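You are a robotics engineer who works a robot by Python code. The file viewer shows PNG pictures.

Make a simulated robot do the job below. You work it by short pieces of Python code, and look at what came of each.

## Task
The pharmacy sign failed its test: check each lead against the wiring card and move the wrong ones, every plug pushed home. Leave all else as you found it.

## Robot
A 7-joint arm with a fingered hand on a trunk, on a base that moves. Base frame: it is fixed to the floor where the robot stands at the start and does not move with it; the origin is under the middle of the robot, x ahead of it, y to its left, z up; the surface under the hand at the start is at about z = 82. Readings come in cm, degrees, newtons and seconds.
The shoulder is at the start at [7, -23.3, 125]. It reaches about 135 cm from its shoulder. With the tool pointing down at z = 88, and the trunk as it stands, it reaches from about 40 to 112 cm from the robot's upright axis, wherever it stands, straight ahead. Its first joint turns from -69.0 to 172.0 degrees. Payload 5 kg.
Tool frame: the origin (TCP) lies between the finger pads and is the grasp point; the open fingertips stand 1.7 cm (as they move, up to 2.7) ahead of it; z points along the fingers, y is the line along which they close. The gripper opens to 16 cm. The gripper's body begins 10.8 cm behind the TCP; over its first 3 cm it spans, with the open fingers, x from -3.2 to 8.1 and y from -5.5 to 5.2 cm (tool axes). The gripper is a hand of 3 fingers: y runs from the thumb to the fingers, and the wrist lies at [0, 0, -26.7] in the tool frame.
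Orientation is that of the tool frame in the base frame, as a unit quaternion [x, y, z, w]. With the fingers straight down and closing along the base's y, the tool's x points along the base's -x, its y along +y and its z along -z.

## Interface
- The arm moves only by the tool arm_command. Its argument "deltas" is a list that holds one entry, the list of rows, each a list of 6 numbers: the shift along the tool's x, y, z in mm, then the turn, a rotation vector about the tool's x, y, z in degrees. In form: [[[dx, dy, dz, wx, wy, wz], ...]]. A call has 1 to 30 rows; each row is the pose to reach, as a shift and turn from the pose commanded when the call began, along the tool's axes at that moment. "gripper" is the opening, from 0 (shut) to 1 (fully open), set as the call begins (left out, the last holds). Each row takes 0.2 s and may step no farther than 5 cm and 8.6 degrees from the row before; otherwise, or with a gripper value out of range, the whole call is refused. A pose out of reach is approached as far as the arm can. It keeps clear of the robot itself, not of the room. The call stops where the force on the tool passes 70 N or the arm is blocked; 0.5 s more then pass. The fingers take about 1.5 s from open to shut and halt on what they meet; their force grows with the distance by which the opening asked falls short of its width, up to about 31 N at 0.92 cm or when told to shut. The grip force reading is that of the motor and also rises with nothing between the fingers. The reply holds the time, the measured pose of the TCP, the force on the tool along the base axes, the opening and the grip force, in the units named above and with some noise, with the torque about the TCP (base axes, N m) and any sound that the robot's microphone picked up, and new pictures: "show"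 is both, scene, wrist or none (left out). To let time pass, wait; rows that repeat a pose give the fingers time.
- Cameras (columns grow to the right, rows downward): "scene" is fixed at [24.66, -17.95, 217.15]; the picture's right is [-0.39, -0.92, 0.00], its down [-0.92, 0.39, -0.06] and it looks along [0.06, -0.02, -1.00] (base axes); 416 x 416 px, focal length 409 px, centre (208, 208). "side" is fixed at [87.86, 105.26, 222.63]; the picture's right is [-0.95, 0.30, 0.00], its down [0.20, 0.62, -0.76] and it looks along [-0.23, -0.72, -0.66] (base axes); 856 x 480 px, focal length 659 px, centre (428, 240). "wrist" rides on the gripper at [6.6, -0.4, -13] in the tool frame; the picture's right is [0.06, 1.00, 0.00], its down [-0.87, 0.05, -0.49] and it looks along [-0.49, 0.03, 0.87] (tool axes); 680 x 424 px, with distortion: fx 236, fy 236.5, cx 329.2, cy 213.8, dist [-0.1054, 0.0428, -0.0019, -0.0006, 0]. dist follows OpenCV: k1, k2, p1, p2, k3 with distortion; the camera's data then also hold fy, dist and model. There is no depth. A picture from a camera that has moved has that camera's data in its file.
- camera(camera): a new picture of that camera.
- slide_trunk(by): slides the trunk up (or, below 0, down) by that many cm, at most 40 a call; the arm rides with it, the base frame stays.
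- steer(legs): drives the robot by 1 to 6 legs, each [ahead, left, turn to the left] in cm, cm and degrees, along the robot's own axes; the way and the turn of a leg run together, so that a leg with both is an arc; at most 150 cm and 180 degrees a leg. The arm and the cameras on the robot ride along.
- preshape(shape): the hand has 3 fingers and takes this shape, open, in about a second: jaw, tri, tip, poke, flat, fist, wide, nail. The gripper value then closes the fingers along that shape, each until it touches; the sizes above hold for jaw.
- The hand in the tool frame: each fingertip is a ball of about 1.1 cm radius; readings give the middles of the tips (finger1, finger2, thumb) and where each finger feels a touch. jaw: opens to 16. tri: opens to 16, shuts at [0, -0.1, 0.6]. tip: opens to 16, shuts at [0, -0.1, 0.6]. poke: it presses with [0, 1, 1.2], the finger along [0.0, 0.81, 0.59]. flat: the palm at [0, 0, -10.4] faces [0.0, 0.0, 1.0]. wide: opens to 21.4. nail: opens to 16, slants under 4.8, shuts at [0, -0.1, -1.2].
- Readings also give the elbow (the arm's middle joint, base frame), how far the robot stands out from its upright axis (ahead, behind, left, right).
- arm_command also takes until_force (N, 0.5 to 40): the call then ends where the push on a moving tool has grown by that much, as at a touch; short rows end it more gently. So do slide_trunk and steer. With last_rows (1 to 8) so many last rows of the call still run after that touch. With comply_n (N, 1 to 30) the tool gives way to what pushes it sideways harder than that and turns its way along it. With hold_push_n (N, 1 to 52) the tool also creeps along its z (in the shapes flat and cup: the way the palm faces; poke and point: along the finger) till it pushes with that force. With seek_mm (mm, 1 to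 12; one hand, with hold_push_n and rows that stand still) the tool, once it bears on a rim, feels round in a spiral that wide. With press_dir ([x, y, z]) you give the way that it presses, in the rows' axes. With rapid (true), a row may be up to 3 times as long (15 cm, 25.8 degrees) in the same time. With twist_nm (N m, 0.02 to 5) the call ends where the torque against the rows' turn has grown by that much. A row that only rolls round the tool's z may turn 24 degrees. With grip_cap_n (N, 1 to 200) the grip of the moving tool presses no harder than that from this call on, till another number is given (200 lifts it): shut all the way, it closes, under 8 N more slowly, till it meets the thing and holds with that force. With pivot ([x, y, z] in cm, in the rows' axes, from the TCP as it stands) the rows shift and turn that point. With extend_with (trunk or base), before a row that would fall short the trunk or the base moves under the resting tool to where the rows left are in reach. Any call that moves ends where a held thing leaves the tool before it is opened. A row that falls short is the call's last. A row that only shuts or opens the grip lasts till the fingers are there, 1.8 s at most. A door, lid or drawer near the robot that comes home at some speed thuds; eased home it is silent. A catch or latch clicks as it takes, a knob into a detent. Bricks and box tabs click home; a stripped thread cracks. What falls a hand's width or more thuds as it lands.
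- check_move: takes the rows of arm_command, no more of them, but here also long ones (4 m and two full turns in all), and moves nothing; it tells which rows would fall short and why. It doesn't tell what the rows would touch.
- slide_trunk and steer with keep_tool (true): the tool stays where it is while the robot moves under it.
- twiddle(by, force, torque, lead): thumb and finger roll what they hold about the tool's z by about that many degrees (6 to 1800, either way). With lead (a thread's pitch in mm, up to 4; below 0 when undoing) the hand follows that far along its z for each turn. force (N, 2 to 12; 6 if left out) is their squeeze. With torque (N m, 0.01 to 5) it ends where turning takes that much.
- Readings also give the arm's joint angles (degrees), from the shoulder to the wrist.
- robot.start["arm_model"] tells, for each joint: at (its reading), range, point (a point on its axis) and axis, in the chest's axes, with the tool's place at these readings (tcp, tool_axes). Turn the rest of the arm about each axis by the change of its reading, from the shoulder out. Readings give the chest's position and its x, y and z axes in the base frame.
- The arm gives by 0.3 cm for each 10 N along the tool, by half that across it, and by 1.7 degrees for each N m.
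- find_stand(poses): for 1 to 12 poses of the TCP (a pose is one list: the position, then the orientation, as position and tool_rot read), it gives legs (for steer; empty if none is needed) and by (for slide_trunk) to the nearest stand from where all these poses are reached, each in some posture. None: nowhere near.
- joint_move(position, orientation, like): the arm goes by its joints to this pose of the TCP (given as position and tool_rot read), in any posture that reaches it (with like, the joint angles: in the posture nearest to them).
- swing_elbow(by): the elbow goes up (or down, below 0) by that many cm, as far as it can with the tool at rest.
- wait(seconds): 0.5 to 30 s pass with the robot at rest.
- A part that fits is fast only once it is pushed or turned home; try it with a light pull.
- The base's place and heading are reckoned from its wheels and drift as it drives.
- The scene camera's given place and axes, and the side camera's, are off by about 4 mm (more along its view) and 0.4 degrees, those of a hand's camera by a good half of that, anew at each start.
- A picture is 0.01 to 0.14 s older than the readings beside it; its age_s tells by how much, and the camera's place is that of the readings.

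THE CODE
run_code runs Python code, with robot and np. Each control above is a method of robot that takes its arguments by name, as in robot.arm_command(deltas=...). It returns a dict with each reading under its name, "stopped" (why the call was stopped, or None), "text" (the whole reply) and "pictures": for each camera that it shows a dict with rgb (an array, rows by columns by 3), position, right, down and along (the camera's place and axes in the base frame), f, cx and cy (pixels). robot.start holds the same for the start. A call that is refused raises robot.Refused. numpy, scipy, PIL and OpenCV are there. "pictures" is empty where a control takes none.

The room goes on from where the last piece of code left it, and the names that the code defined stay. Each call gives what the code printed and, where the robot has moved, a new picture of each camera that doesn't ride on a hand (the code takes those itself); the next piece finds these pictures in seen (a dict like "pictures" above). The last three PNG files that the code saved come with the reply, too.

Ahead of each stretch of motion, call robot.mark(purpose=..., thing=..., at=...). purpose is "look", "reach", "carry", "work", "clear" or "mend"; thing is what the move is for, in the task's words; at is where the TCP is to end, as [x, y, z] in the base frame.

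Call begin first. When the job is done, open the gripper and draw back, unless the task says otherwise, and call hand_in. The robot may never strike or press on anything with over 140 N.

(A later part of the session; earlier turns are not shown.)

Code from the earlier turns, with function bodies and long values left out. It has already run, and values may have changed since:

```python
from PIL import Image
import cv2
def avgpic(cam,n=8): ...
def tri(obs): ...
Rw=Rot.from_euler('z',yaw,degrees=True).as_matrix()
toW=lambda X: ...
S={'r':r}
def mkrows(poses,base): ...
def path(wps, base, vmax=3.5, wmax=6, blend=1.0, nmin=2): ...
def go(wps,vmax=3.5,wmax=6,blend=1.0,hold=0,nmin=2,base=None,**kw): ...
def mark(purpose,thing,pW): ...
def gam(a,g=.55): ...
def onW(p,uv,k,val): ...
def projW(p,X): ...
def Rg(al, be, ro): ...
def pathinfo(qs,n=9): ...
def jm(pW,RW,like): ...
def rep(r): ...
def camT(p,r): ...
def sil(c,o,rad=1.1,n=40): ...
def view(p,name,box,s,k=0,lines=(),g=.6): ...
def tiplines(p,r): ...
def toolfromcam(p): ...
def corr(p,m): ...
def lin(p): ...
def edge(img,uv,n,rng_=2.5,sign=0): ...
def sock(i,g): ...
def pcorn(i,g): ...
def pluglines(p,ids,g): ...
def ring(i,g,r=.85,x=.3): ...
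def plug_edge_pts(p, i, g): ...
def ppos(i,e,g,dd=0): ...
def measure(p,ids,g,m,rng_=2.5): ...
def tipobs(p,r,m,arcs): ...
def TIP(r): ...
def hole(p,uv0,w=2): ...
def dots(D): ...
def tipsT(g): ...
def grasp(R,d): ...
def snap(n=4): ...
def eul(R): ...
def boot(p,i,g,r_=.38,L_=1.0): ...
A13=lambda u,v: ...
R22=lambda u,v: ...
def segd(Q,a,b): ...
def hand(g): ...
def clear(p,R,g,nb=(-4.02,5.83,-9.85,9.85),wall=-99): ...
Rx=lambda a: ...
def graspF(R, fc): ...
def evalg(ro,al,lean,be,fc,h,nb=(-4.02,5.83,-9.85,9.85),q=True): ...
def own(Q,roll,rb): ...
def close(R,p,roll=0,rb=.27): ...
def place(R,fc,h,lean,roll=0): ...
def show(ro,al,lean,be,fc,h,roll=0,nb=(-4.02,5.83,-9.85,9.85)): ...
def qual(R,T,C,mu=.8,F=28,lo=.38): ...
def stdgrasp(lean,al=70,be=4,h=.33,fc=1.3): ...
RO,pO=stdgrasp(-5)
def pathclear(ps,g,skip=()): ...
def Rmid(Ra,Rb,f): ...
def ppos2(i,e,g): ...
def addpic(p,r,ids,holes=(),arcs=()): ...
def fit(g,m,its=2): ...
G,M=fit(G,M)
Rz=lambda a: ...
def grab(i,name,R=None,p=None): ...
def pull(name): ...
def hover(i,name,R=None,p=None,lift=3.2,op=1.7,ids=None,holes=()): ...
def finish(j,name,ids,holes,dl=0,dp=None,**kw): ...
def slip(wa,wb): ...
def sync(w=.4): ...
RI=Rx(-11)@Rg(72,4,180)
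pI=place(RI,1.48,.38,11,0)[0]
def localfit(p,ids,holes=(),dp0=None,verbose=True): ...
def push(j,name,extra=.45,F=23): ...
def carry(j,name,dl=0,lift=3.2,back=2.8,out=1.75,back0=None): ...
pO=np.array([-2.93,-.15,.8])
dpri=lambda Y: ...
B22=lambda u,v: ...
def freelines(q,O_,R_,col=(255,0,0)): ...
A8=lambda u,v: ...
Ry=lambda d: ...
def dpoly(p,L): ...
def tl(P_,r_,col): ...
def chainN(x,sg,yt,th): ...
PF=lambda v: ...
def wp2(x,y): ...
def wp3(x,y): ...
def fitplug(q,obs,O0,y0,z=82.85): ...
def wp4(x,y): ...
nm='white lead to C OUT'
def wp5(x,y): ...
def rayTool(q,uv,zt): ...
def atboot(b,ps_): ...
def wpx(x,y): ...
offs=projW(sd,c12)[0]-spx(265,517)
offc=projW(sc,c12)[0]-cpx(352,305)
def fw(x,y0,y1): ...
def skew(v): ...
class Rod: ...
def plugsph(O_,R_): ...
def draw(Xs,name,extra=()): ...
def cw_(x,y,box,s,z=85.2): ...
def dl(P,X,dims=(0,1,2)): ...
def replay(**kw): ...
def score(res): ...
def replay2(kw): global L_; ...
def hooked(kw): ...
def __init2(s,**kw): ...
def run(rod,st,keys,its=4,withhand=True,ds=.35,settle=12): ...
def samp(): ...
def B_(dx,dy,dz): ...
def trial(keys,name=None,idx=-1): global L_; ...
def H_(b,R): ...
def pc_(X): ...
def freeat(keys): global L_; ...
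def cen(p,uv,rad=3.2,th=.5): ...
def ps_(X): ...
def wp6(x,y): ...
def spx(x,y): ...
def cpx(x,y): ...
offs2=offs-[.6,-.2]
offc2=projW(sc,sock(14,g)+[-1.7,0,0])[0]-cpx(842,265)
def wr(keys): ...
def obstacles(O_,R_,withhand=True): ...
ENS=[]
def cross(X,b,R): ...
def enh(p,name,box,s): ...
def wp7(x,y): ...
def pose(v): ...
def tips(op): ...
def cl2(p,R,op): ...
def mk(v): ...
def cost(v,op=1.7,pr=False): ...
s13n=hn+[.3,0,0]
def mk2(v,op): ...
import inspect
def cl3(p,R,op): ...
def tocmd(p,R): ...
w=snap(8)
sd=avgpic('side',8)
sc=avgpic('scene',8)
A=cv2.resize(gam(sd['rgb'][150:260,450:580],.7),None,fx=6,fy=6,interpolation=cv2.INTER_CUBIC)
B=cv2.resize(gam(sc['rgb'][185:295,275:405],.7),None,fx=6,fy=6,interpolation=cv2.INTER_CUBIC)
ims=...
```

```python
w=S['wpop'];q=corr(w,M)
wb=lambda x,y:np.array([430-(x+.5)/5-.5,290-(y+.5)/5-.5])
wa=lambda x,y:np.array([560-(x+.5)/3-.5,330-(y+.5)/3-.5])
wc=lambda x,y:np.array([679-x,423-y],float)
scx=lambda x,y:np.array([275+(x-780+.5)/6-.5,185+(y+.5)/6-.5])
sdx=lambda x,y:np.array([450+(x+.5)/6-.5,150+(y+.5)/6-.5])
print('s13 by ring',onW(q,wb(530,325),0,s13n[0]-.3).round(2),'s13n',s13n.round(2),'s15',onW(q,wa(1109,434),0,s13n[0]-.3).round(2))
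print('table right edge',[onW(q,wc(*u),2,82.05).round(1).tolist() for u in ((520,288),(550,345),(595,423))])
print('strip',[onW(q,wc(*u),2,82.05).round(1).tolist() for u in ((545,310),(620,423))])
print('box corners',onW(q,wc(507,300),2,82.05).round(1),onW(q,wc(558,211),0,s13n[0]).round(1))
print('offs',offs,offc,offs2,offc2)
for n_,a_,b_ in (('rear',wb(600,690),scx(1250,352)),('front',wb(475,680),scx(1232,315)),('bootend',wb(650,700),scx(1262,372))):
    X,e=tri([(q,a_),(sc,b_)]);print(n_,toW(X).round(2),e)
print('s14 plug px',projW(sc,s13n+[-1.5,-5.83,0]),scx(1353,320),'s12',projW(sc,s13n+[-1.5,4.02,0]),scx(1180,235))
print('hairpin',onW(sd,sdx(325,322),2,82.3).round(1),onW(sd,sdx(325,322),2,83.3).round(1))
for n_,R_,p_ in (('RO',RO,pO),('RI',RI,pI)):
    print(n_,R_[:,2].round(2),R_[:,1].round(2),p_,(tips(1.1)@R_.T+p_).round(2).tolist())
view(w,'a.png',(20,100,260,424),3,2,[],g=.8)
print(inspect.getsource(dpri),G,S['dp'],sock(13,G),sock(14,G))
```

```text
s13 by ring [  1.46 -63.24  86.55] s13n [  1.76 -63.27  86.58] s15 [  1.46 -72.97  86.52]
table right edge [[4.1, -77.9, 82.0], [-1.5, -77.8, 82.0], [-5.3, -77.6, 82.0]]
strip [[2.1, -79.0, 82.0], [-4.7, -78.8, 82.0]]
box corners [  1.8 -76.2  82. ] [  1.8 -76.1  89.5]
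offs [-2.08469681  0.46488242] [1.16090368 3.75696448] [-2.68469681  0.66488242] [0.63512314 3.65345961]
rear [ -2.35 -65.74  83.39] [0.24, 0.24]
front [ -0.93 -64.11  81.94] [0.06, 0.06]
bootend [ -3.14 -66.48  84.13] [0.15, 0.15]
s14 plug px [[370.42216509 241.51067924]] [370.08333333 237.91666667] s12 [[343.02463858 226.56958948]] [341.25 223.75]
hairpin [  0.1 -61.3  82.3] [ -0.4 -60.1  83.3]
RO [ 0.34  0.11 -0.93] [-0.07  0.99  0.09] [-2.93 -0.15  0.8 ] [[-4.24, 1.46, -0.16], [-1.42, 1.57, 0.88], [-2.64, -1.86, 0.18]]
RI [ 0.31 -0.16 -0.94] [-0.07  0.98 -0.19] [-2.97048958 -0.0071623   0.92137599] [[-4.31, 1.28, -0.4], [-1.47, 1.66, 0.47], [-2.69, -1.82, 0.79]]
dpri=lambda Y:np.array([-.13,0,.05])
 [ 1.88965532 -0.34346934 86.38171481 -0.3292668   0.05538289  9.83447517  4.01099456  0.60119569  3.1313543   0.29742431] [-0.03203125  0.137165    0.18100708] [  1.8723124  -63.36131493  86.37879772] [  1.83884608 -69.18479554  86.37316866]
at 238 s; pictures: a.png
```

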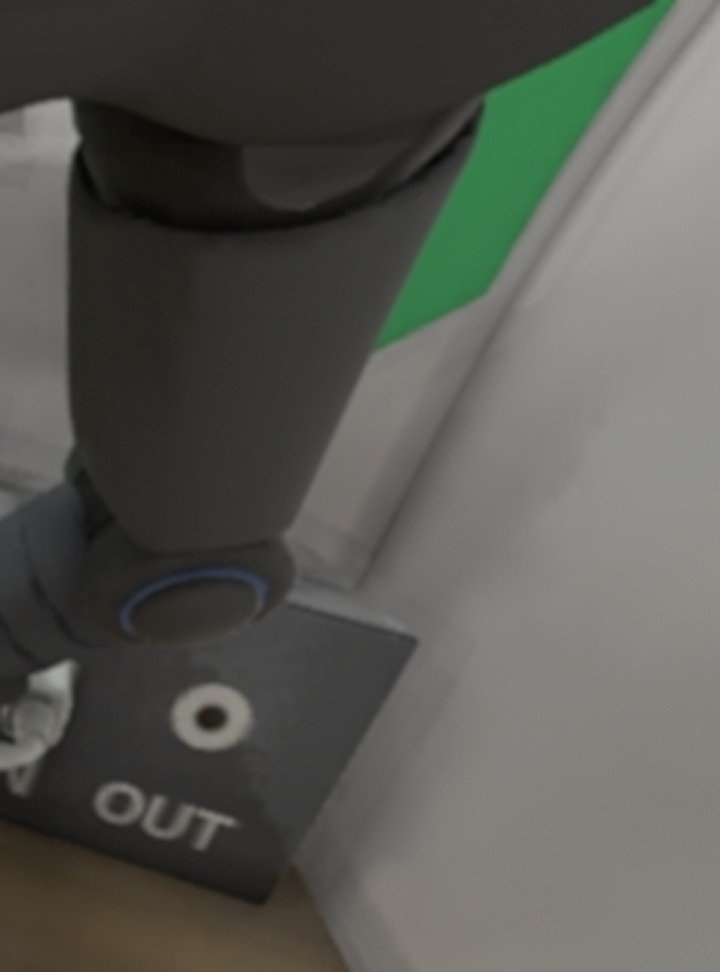

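```python
S['dp']=s13n-sock(13,G)
c,Rc=S['cmd']
RS=Rx(-3)@RO;pS=Rx(-3)@pO
tg=sock(14,G)+S['dp']+pS
wps=[(c+[-.5,0,2.4],Rmid(Rc,RS,.1)),(c+[-.6,-1.5,4.0],Rmid(Rc,RS,.45)),(tg+[-.3,0,3.2],RS)]
ps=path(wps,S['cmd'],2.2,5,1.5)
print(np.c_[np.array([p for p,R in ps]),pathclear(ps,1.7,skip=(13,))].round(2))
print(pathclear([S['cmd']],1.7,skip=(13,)),pathclear([S['cmd']],1.35,skip=(13,)))
print(pathclear([(tg,RS)],1.7,skip=(13,14)).round(2),(tips(1.1)@RS.T+pS).round(2))
print(robot.check_move(deltas=[np.round(mkrows(ps+[(tg,RS)],S['cmd']),3).tolist()])['text'])
```

```text
[[ -2.12 -63.99  87.51   2.87   2.04   0.61   0.89   6.94]
 [ -2.39 -64.28  89.     4.44   2.29   1.78   2.18   6.61]
 [ -2.45 -65.06  89.91   5.46   2.33   1.89   2.25   5.77]
 [ -2.31 -66.15  90.4    6.08   2.22   1.89   2.15   4.62]
 [ -1.98 -67.4   90.48   6.28   1.84   1.82   2.01   3.31]
 [ -1.7  -68.45  90.54   6.45   1.54   1.88   2.22   2.21]
 [ -1.5  -69.2   90.58   6.56   1.33   2.12   2.34   1.43]]
[[ 1.70621072  1.78197936 -0.00492582 -0.07908892  6.95468805]] [[1.7323882  1.82848286 0.08513951 0.00056771 6.98802102]]
[[3.36 0.68 4.61 4.85 1.43]] [[-4.24  1.45 -0.24]
 [-1.42  1.61  0.8 ]
 [-2.64 -1.84  0.28]]
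every row is in reach
fingertips at the last pose, as now bent (base frame): [[1.6, -61.5, 86.4], [3.4, -63.6, 87.4], [-0.1, -64.8, 86.9]]
at 238 s; pictures: scene, side
```

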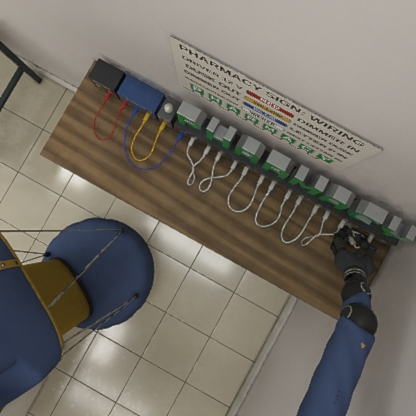

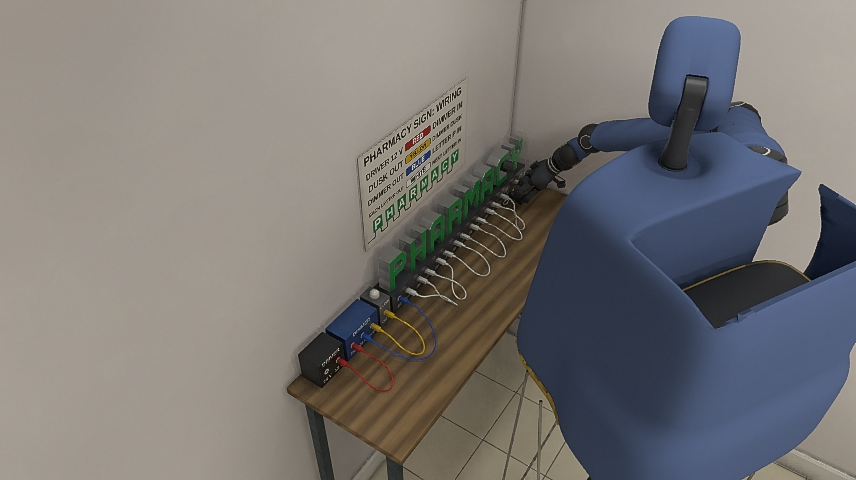

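```python
mark('mend',nm,wps[-1][0])
r=rep(robot.arm_command(deltas=[np.round(mkrows(ps,S['cmd']),3).tolist()]));S['cmd']=None if r['stopped'] else ps[-1]
w=snap(8);sync();S['wh']=w
Image.fromarray(cv2.resize(np.rot90(gam(w['rgb'],.6),2),None,fx=2,fy=2,interpolation=cv2.INTER_CUBIC)).save('c.png')
def ext(name='b.png'):
    global sd,sc
    sd=avgpic('side',8);sc=avgpic('scene',8)
    A=cv2.resize(gam(sd['rgb'][150:260,450:580],.7),None,fx=6,fy=6,interpolation=cv2.INTER_CUBIC)
    B=cv2.resize(gam(sc['rgb'][195:305,275:405],.7),None,fx=6,fy=6,interpolation=cv2.INTER_CUBIC)
    Image.fromarray(np.hstack([A,B])).save(name)
scx=lambda x,y:np.array([275+(x-780+.5)/6-.5,195+(y+.5)/6-.5])
ext()
```

```text
t 240.2 stop None p [ -1.57 -69.31  90.66] al/be/ro [  69.4    9.7 -174. ] F [0.9 0.  0.3] M [-0.01 -0.01 -0.01] open 1.36 grip 0.1 elb [-53. -59. 139.] q [74, 42, -94, 61, -52, 3, -15] tips [[1.42, 1.66, 0.57], [-1.56, 1.74, 0.64], [-0.06, -1.84, 0.54]]
   act-cmd [0.05 0.07 0.14] [ 0.1 -0.2  0.1]
at 240 s; pictures: scene, side, c.png, b.png
```

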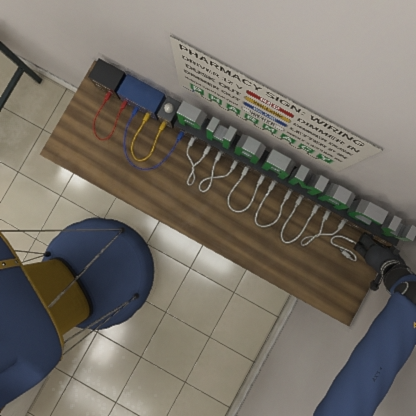

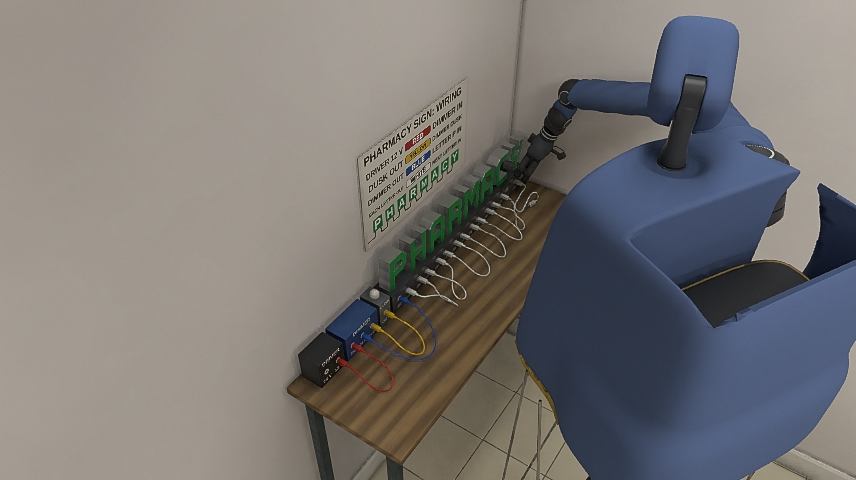

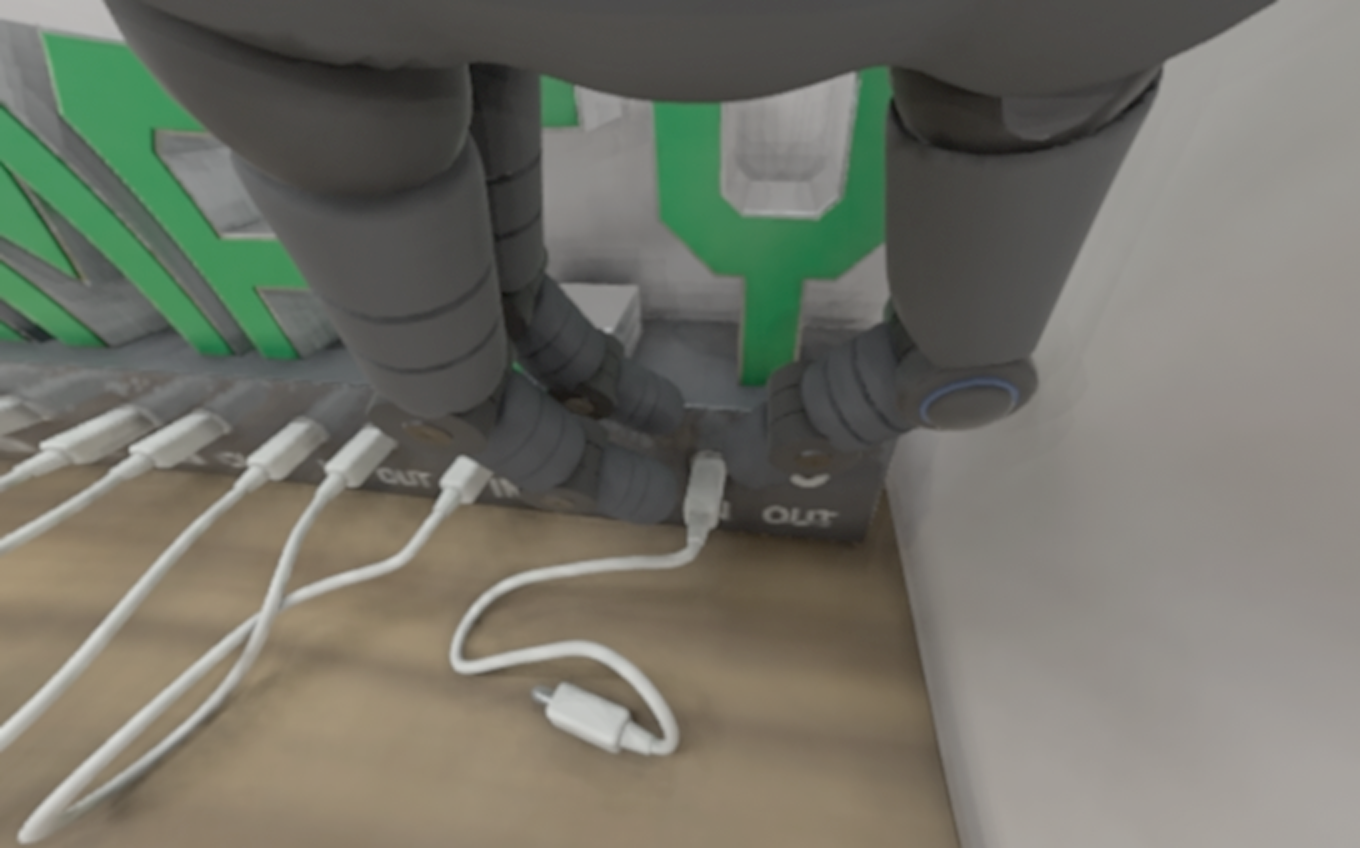

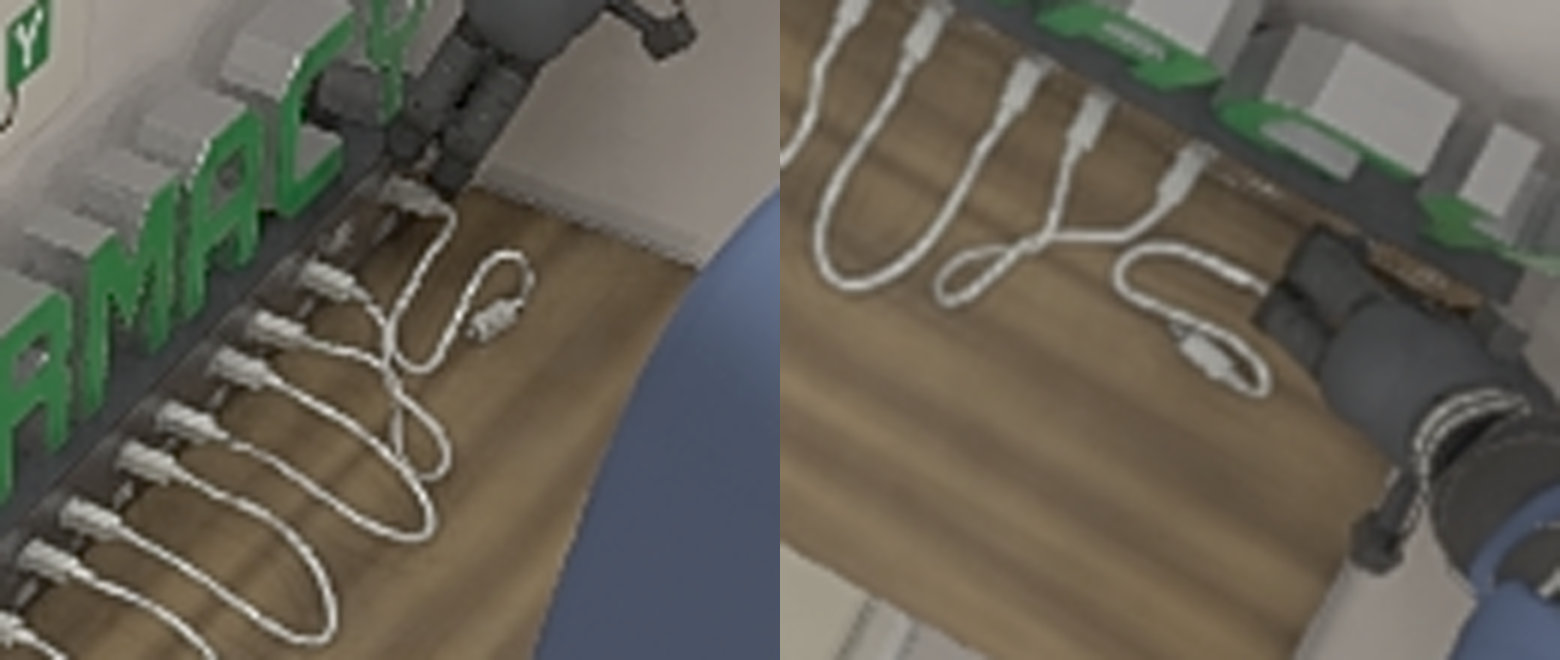

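```python
w=S['wh'];q=corr(w,M)
S['dp']=localfit(w,[10,11,14],());g=G.copy();g[:3]+=S['dp']
view(w,'a.png',(280,120,560,230),5,2,pluglines(q,[10,11,12,14],g)+[(projW(q,ring(15,g)),(255,0,0))],g=.7)
view(w,'c.png',(290,20,480,190),6,2,[],g=.7)
print(s13n-sock(13,G), projW(sc,sock(11,g)+[-1.5,0,0]),scx(1088,120),projW(sc,sock(12,g)+[-1.5,0,0]),scx(1185,170))
print(projW(sd,sock(12,g)+[-1.5,0,0]),sdx(322,277),projW(sd,sock(14,g)+[-1.5,0,0]),sdx(405,195))
A=cv2.resize(gam(sd['rgb'][172:222,500:550],.7),None,fx=14,fy=14,interpolation=cv2.INTER_CUBIC)
B=cv2.resize(gam(sc['rgb'][220:270,320:370],.7),None,fx=14,fy=14,interpolation=cv2.INTER_CUBIC)
Image.fromarray(np.hstack([A,B])).save('b.png')
```

```text
dp [-0.15  0.22  0.08] prior [-0.13  0.    0.1 ] n 26 cost 3.4
[-0.11301889  0.09068892  0.19765998] [[326.4942403  217.55100565]] [325.91666667 214.58333333] [[342.56634832 226.43771269]] [342.08333333 222.91666667]
[[501.31189343 196.6965164 ]] [503.25 195.75] [[515.21661173 182.68199059]] [517.08333333 182.08333333]
at 240 s; pictures: a.png, c.png, b.png
```

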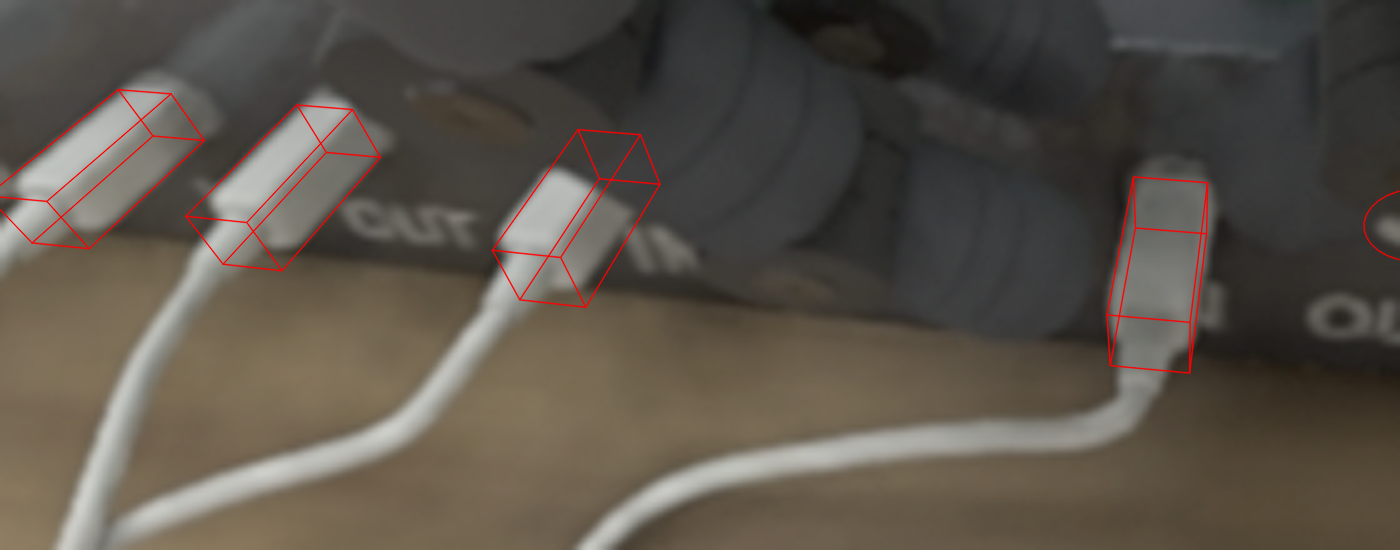

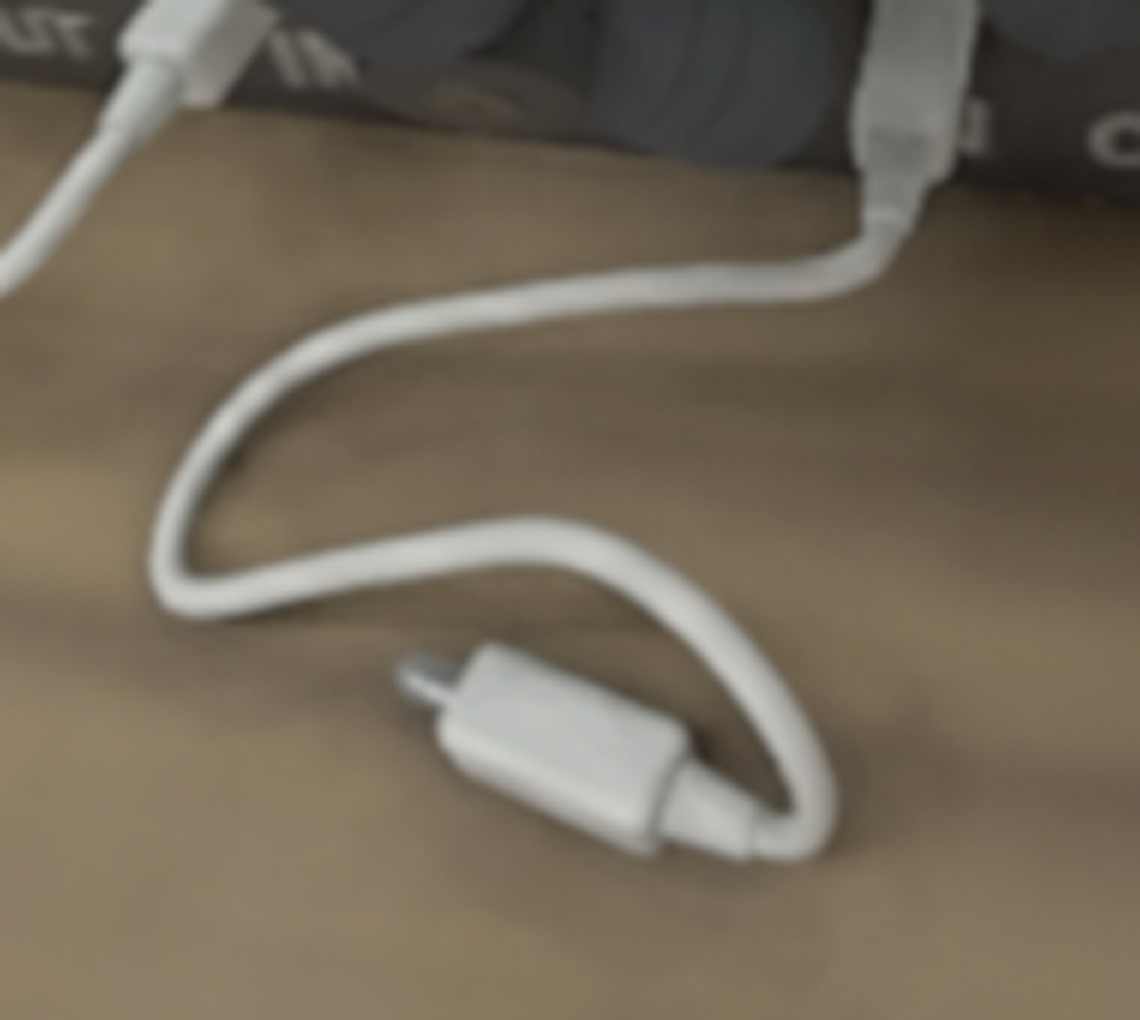

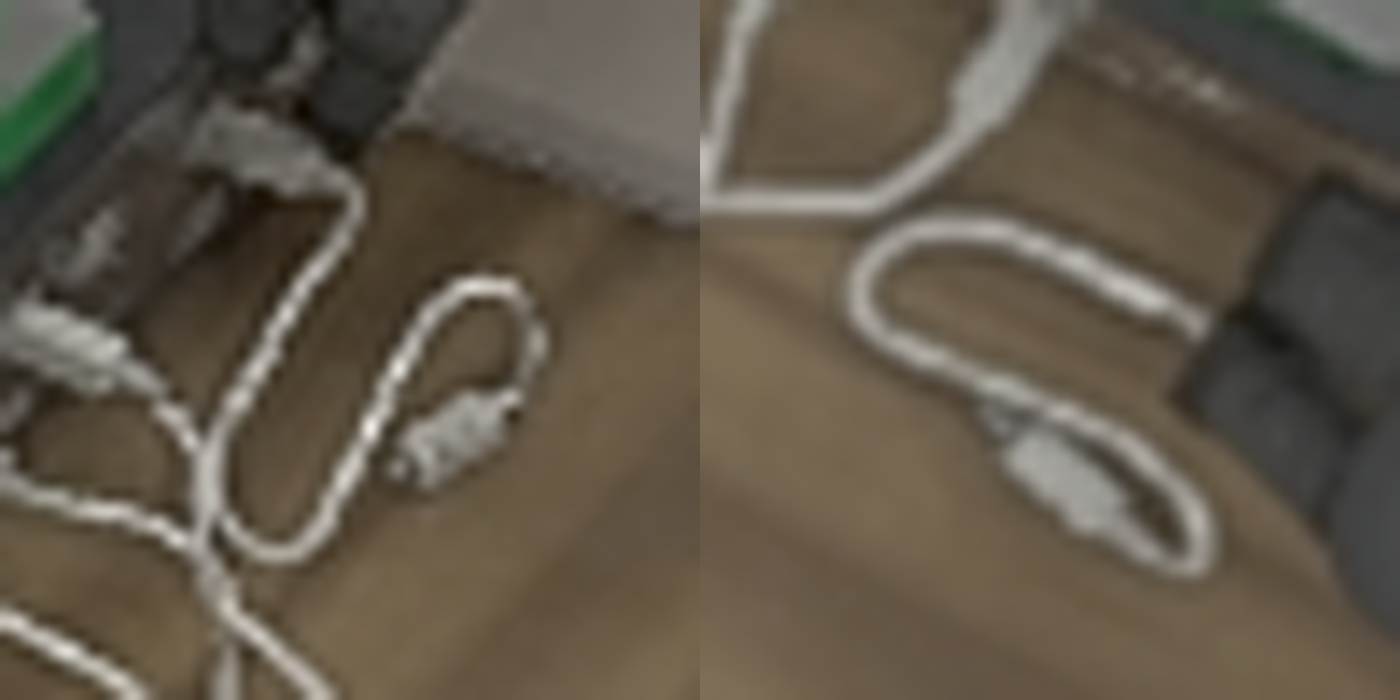

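```python
wq=lambda x,y:np.array([480-(x+.5)/6-.5,190-(y+.5)/6-.5])
s14x=lambda x,y:np.array([500+(x+.5)/14-.5,172+(y+.5)/14-.5])
c14x=lambda x,y:np.array([320+(x-700+.5)/14-.5,220+(y+.5)/14-.5])
Wp=[(888,215),(870,258),(810,280),(700,283),(560,297),(420,320),(320,355),(230,425),(175,510),(168,580),(215,598),(300,578),(420,552),(540,535),(620,570),(720,660),(790,750),(816,815),(795,843),(755,838),(675,805),(460,695),(415,675)]
Sp=np.array([s14x(*u) for u in [(330,180),(358,200),(345,240),(300,310),(255,380),(215,450),(215,500),(245,540),(285,553),(320,520),(360,450),(400,370),(435,310),(480,285),(520,300),(538,345),(525,385),(495,410),(415,462),(398,470)]])+[-1.9,.8]
Cp=np.array([c14x(*u) for u in [(1260,360),(1200,327),(1100,275),(1020,238),(950,225),(890,245),(858,290),(880,335),(950,370),(1050,410),(1130,450),(1190,500),(1205,545),(1185,570),(1145,552),(1105,515),(1020,445),(995,415)]])+[.5,3.3]
def dseg(p,Pl):
    a_,b_=Pl[:-1],Pl[1:];t=np.clip(((p-a_)*(b_-a_)).sum(1)/((b_-a_)**2).sum(1),0,1);return np.linalg.norm(p-a_-t[:,None]*(b_-a_),axis=1).min()
out=[]
for u in Wp:
    zs=np.arange(82.1,87.5,.05);Xs=np.array([onW(q,wq(*u),2,z) for z in zs]);us=projW(sd,Xs);uc=projW(sc,Xs)
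    e=np.array([dseg(a_,Sp)**2+dseg(b_,Cp)**2 for a_,b_ in zip(us,uc)]);loc=[i for i in range(len(e)) if e[i]<=e[max(i-1,0)] and e[i]<=e[min(i+1,len(e)-1)] and e[i]<3]
    print(u,[(Xs[i].round(1).tolist(),round(e[i]**.5,1)) for i in loc])
```

```text
(888, 215) []
(870, 258) []
(810, 280) []
(700, 283) [([-3.5, -67.0, 86.9], np.float64(0.8))]
(560, 297) [([-3.4, -65.2, 86.1], np.float64(1.2))]
(420, 320) [([-3.3, -63.1, 84.9], np.float64(1.1))]
(320, 355) [([-3.4, -61.4, 83.8], np.float64(0.6))]
(230, 425) [([-4.1, -60.2, 82.9], np.float64(0.1))]
(175, 510) [([-5.1, -59.7, 82.4], np.float64(0.2))]
(168, 580) [([-5.9, -59.9, 82.2], np.float64(0.1)), ([-6.9, -61.6, 85.1], np.float64(1.0)), ([-7.6, -62.8, 87.2], np.float64(0.0))]
(215, 598) [([-6.0, -60.6, 82.1], np.float64(1.1)), ([-6.7, -61.8, 84.3], np.float64(0.6)), ([-7.3, -62.7, 86.0], np.float64(0.2))]
(300, 578) [([-6.7, -63.1, 85.2], np.float64(0.8)), ([-7.5, -64.2, 87.5], np.float64(1.5))]
(420, 552) [([-6.6, -64.8, 86.3], np.float64(1.0))]
(540, 535) [([-6.3, -65.9, 86.3], np.float64(1.6))]
(620, 570) [([-6.3, -66.6, 85.6], np.float64(1.1))]
(720, 660) [([-7.0, -67.9, 85.7], np.float64(0.1))]
(790, 750) [([-7.6, -68.6, 85.1], np.float64(0.3))]
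(816, 815) [([-7.9, -68.9, 84.2], np.float64(0.5))]
(795, 843) [([-7.6, -68.5, 82.1], np.float64(0.9)), ([-7.7, -68.5, 82.2], np.float64(0.9)), ([-8.2, -68.7, 84.2], np.float64(0.2))]
(755, 838) [([-7.7, -68.0, 82.1], np.float64(0.5)), ([-8.3, -68.4, 84.6], np.float64(0.4))]
(675, 805) [([-7.4, -67.0, 82.1], np.float64(0.5)), ([-8.3, -67.7, 85.6], np.float64(0.1))]
(460, 695) [([-6.7, -64.2, 82.3], np.float64(1.1)), ([-8.2, -66.0, 87.3], np.float64(0.4))]
(415, 675) [([-6.5, -63.5, 82.1], np.float64(1.7)), ([-6.7, -63.8, 82.8], np.float64(1.5)), ([-8.1, -65.6, 87.5], np.float64(0.4))]
at 240 s; pictures: none, as the robot has not moved
```

```python
S['col']='white'
S['dp']=np.array([-.14,.2,.1])
tg=sock(14,G)+S['dp']+pS
print(tg,S['act'][0],S['cmd'][0])
off=(S['cmd'][0]-S['act'][0])*.5
nm='white lead C OUT to Y IN'
mark('reach',nm,tg)
r=go([(tg+off+[0,0,1.2],RS),(tg+off+[.02,0,0],RS)],vmax=.9,until_force=4,gripper=1.85/16)
w=snap(4);print('act-tg',(S['act'][0]-tg).round(2))
g=G.copy();g[:3]+=S['dp']
view(w,'a.png',(250,130,410,260),6,2,pluglines(corr(w,M),[14],g),g=.6)
```

```text
[ -1.23115392 -69.0927212   87.27992268] [ -1.45243573 -69.13495368  90.71712187] [ -1.48347798 -69.17520084  90.63339835]
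t 241.9 stop None p [ -1.33 -69.2   87.29] al/be/ro [  69.7    9.1 -174.6] F [-0.2 -0.5  0.9] M [0.03 0.04 0.01] open 1.86 grip 0.0 elb [-52. -58. 137.] q [72, 41, -94, 58, -50, 4, -16] tips [[1.52, 1.73, 0.57], [-1.44, 2.01, 0.6], [0.01, -2.12, 0.51]]
act-tg [-0.11 -0.13  0.1 ]
at 242 s; pictures: scene, side, a.png
```

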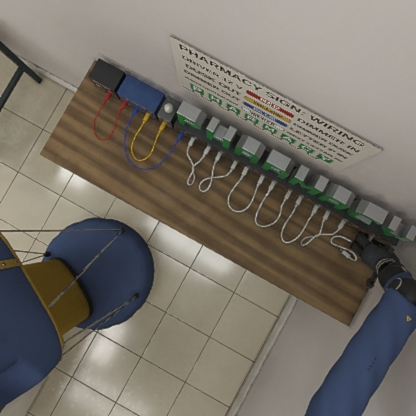

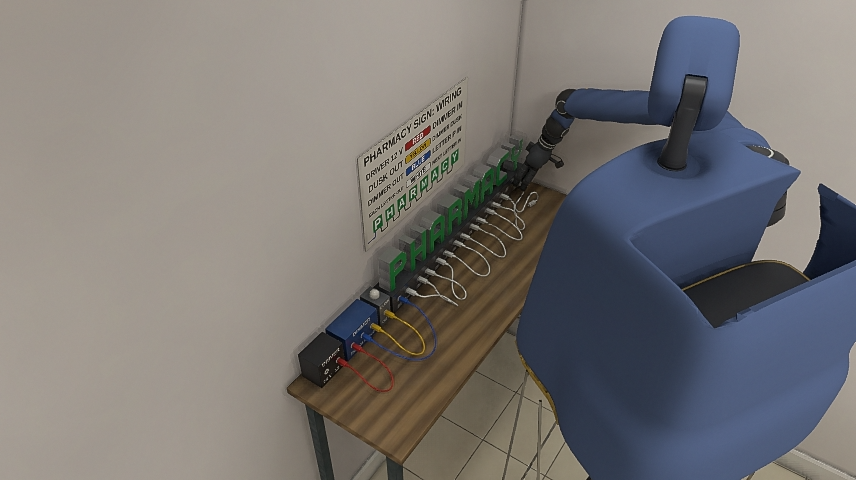

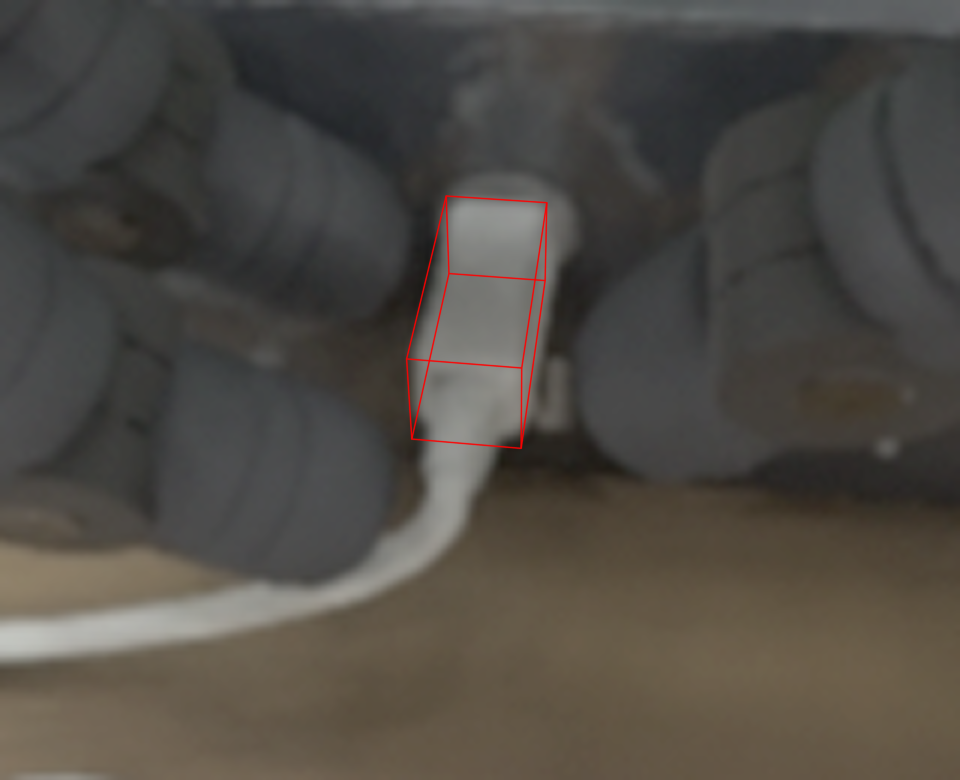

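```python
S['dp']=np.array([-.12,.1,.13])
mark('work',nm,tg)
r=rep(robot.arm_command(deltas=[[[0]*6]],gripper=0,grip_cap_n=20))
w=snap(6);S['wg']=w;S['rel']=(S['act'][0]-sock(14,G)-S['dp'],S['act'][1].copy());print('   rel',S['rel'][0].round(2),'plan',pS.round(2));sync()
view(w,'g.png',(250,140,400,250),6,2,g=.6)
if r['grip_force']>12 and r['opening']>.8:
    r=pull(nm);w=snap(6);print(slip(S['wg'],w));view(w,'a.png',(250,140,400,250),6,2,g=.6)
```

```text
t 243.0 stop None p [ -1.33 -69.18  87.26] al/be/ro [  69.7    9.1 -174.6] F [-1.8  0.6  0.4] M [0.03 0.   0.02] open 0.5 grip 20.1 elb [-52. -58. 137.] q [72, 41, -94, 58, -50, 4, -16] tips [[1.51, 1.18, 0.69], [-1.49, 1.38, 0.66], [0.01, -1.55, 0.54]]
   > mean force: [-0.18, 0.79, 1.48]
   > touch: [[1.3, 0.32, 0.68], [-1.35, 0.59, 0.8], [0.0, -0.6, 0.59]]
   rel [-3.07 -0.12  0.85] plan [-2.93 -0.11  0.81]
   act-cmd [-0.13 -0.1   0.11] [-0.1 -0.1  0.1]
at 243 s; pictures: scene, side, g.png
```

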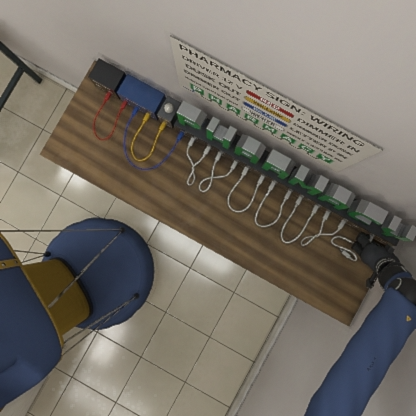

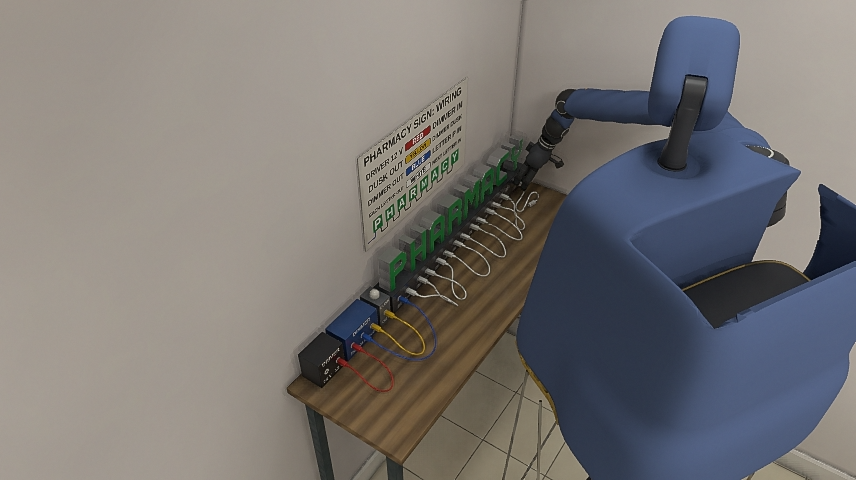

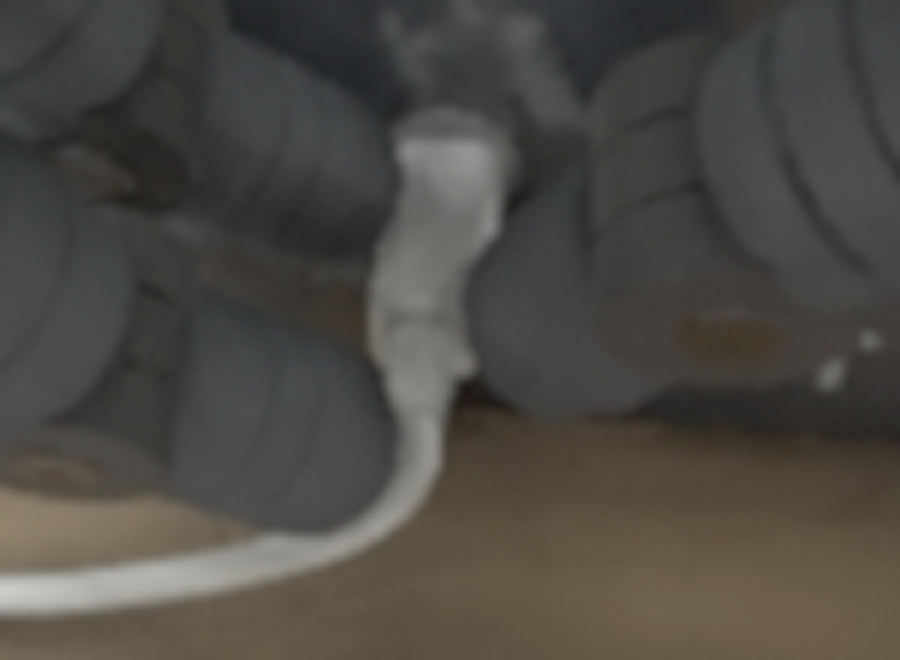

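```python
r=pull(nm)
w=snap(6);sh,cc=slip(S['wg'],w);print('slip',sh,cc);view(w,'a.png',(250,140,400,250),6,2,g=.6)
if not r['stopped'] and r['grip_force']>12 and np.abs(sh).max()<2.5:
    rel,Rr=S['rel'];Q=Rx(3);c,R=S['cmd'];tg=sock(13,G)+S['dp']+Q@rel;Rt=Q@Rr
    wps=[(c+[-.35,1,.05],R),(tg+[-2.0,-1,0.05],Rt),(tg+[-1.75,0,0],Rt)]
    ps=path(wps,S['cmd'],1.6,5,1.0);print(pathclear(ps,.6,skip=(13,14)).round(2))
    mark('carry',nm,wps[-1][0]);S['ins']=(Q@rel,Rt)
    r=go(wps,1.6,5,1.0)
    w=snap(8);sync();print('slip',slip(S['wg'],w));g=G.copy();g[:3]+=S['dp']
    view(w,'c.png',(250,140,400,250),6,2,[(projW(corr(w,M),ring(13,g)),(255,0,0))],g=.6)
    view(w,'b.png',(150,20,560,260),3,2,pluglines(corr(w,M),[10,11,12],g)+[(projW(corr(w,M),ring(j,g)),(255,0,0)) for j in (14,15)],g=.6)
```

```text
t 244.3 stop None p [ -2.87 -69.17  87.34] al/be/ro [  69.6    9.  -174.9] F [2.2 2.6 2.2] M [-0.03 -0.04  0.1 ] open 0.0 grip 20.1 elb [-54. -59. 137.] q [72, 43, -95, 61, -49, 4, -15] tips [[1.55, 0.48, 0.54], [-1.49, 0.88, 0.64], [0.05, -0.5, 0.17]]
   > touch: [-, [-1.75, 0.56, 1.71], -]
slip [0.4 4. ] 0.31789371371269226
at 244 s; pictures: scene, side, a.png
```

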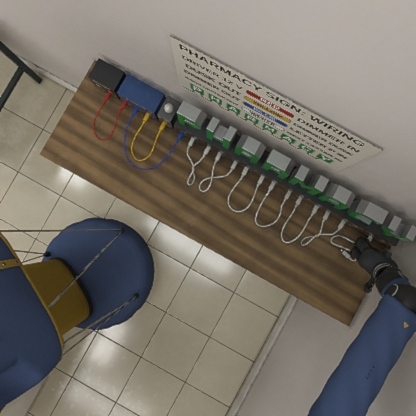

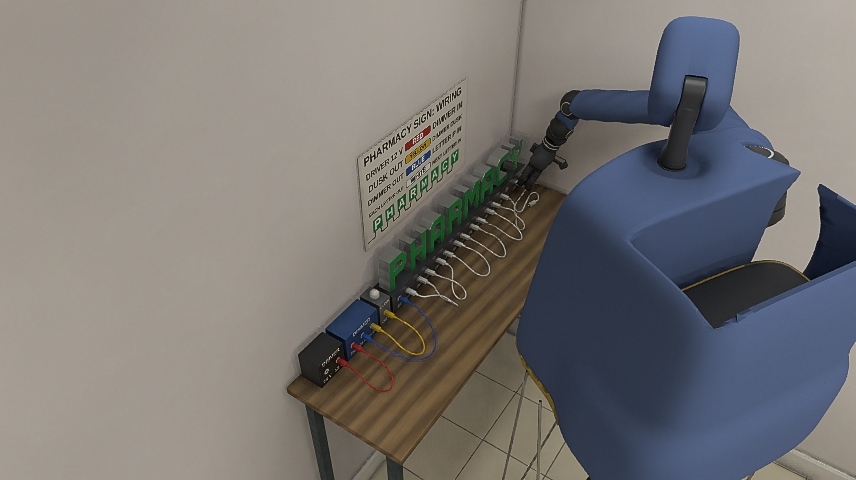

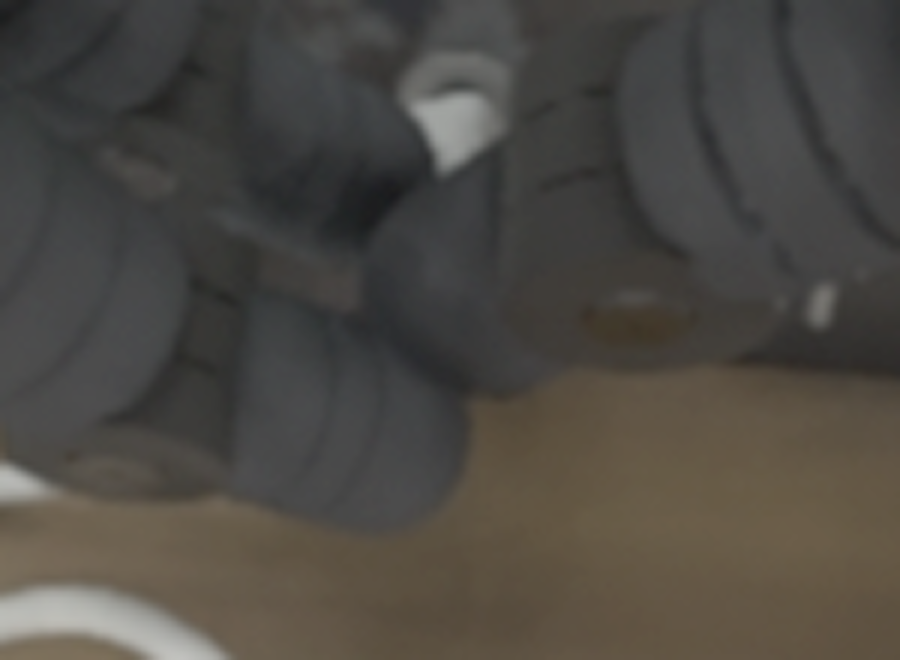

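```python
w=snap(10);S['wsl']=w;g=G.copy();g[:3]+=S['dp']
view(w,'a.png',(270,150,390,260),8,2,[],g=.5)
view(w,'c.png',(150,20,560,260),3,2,pluglines(corr(w,M),[10,11,12],g)+[(projW(corr(w,M),ring(j,g)),(255,0,0)) for j in (14,15)],g=.6)
sd=avgpic('side',12);sc=avgpic('scene',12)
A=cv2.resize(gam(sd['rgb'][166:216,500:550],.6),None,fx=14,fy=14,interpolation=cv2.INTER_CUBIC)
B=cv2.resize(gam(sc['rgb'][220:270,335:385],.6),None,fx=14,fy=14,interpolation=cv2.INTER_CUBIC)
Image.fromarray(np.hstack([A,B])).save('b.png')
print(S['r']['text'])
a,Ra=S['act'];print((np.array(S['r']['fingertips'])@Ra.T+a-sock(14,g)).round(2), (np.array([-1.75,.56,1.71])@Ra.T+a-sock(14,g)).round(2))
```

```text
time: 244.3
position: [0.16, -62.19, 87.34]
tool_rot: [0.398, 0.9, -0.057, 0.168]
contact_force: [3.4, -0.1, 2.2]
moment: [-0.05, 0.0, 0.1]
opening: 0.0
grip_force: 20.1
shape: jaw
fingertips: [[1.55, 0.48, 0.54], [-1.49, 0.88, 0.64], [0.05, -0.5, 0.17]]
touch: [-, [-1.75, 0.56, 1.71], -]
joint angles: [72.2, 42.6, -95.1, 60.6, -49.3, 3.8, -15.1]
elbow: [-23.4, -16.22, 137.43]
joints allow a turn about the tool's z of: [360.0, -180.0]
trunk travel left (down, up): [-90.3, 3.7]
robot x, y, heading: [26.47, 41.04, -80.7]
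stands out: [101.6, 28.0, 28.0, 67.5]
chest position: [26.16, 40.09, 151.28]
chest axes: [[0.1581, -0.9874, -0.0051], [0.9874, 0.1581, 0.0046], [-0.0037, -0.0058, 1.0]]
[[-5.79  0.34 -0.16]
 [-2.94  0.93  0.82]
 [-4.44 -0.57  0.68]] [-2.31  0.68 -0.11]
at 244 s; pictures: a.png, c.png, b.png
```

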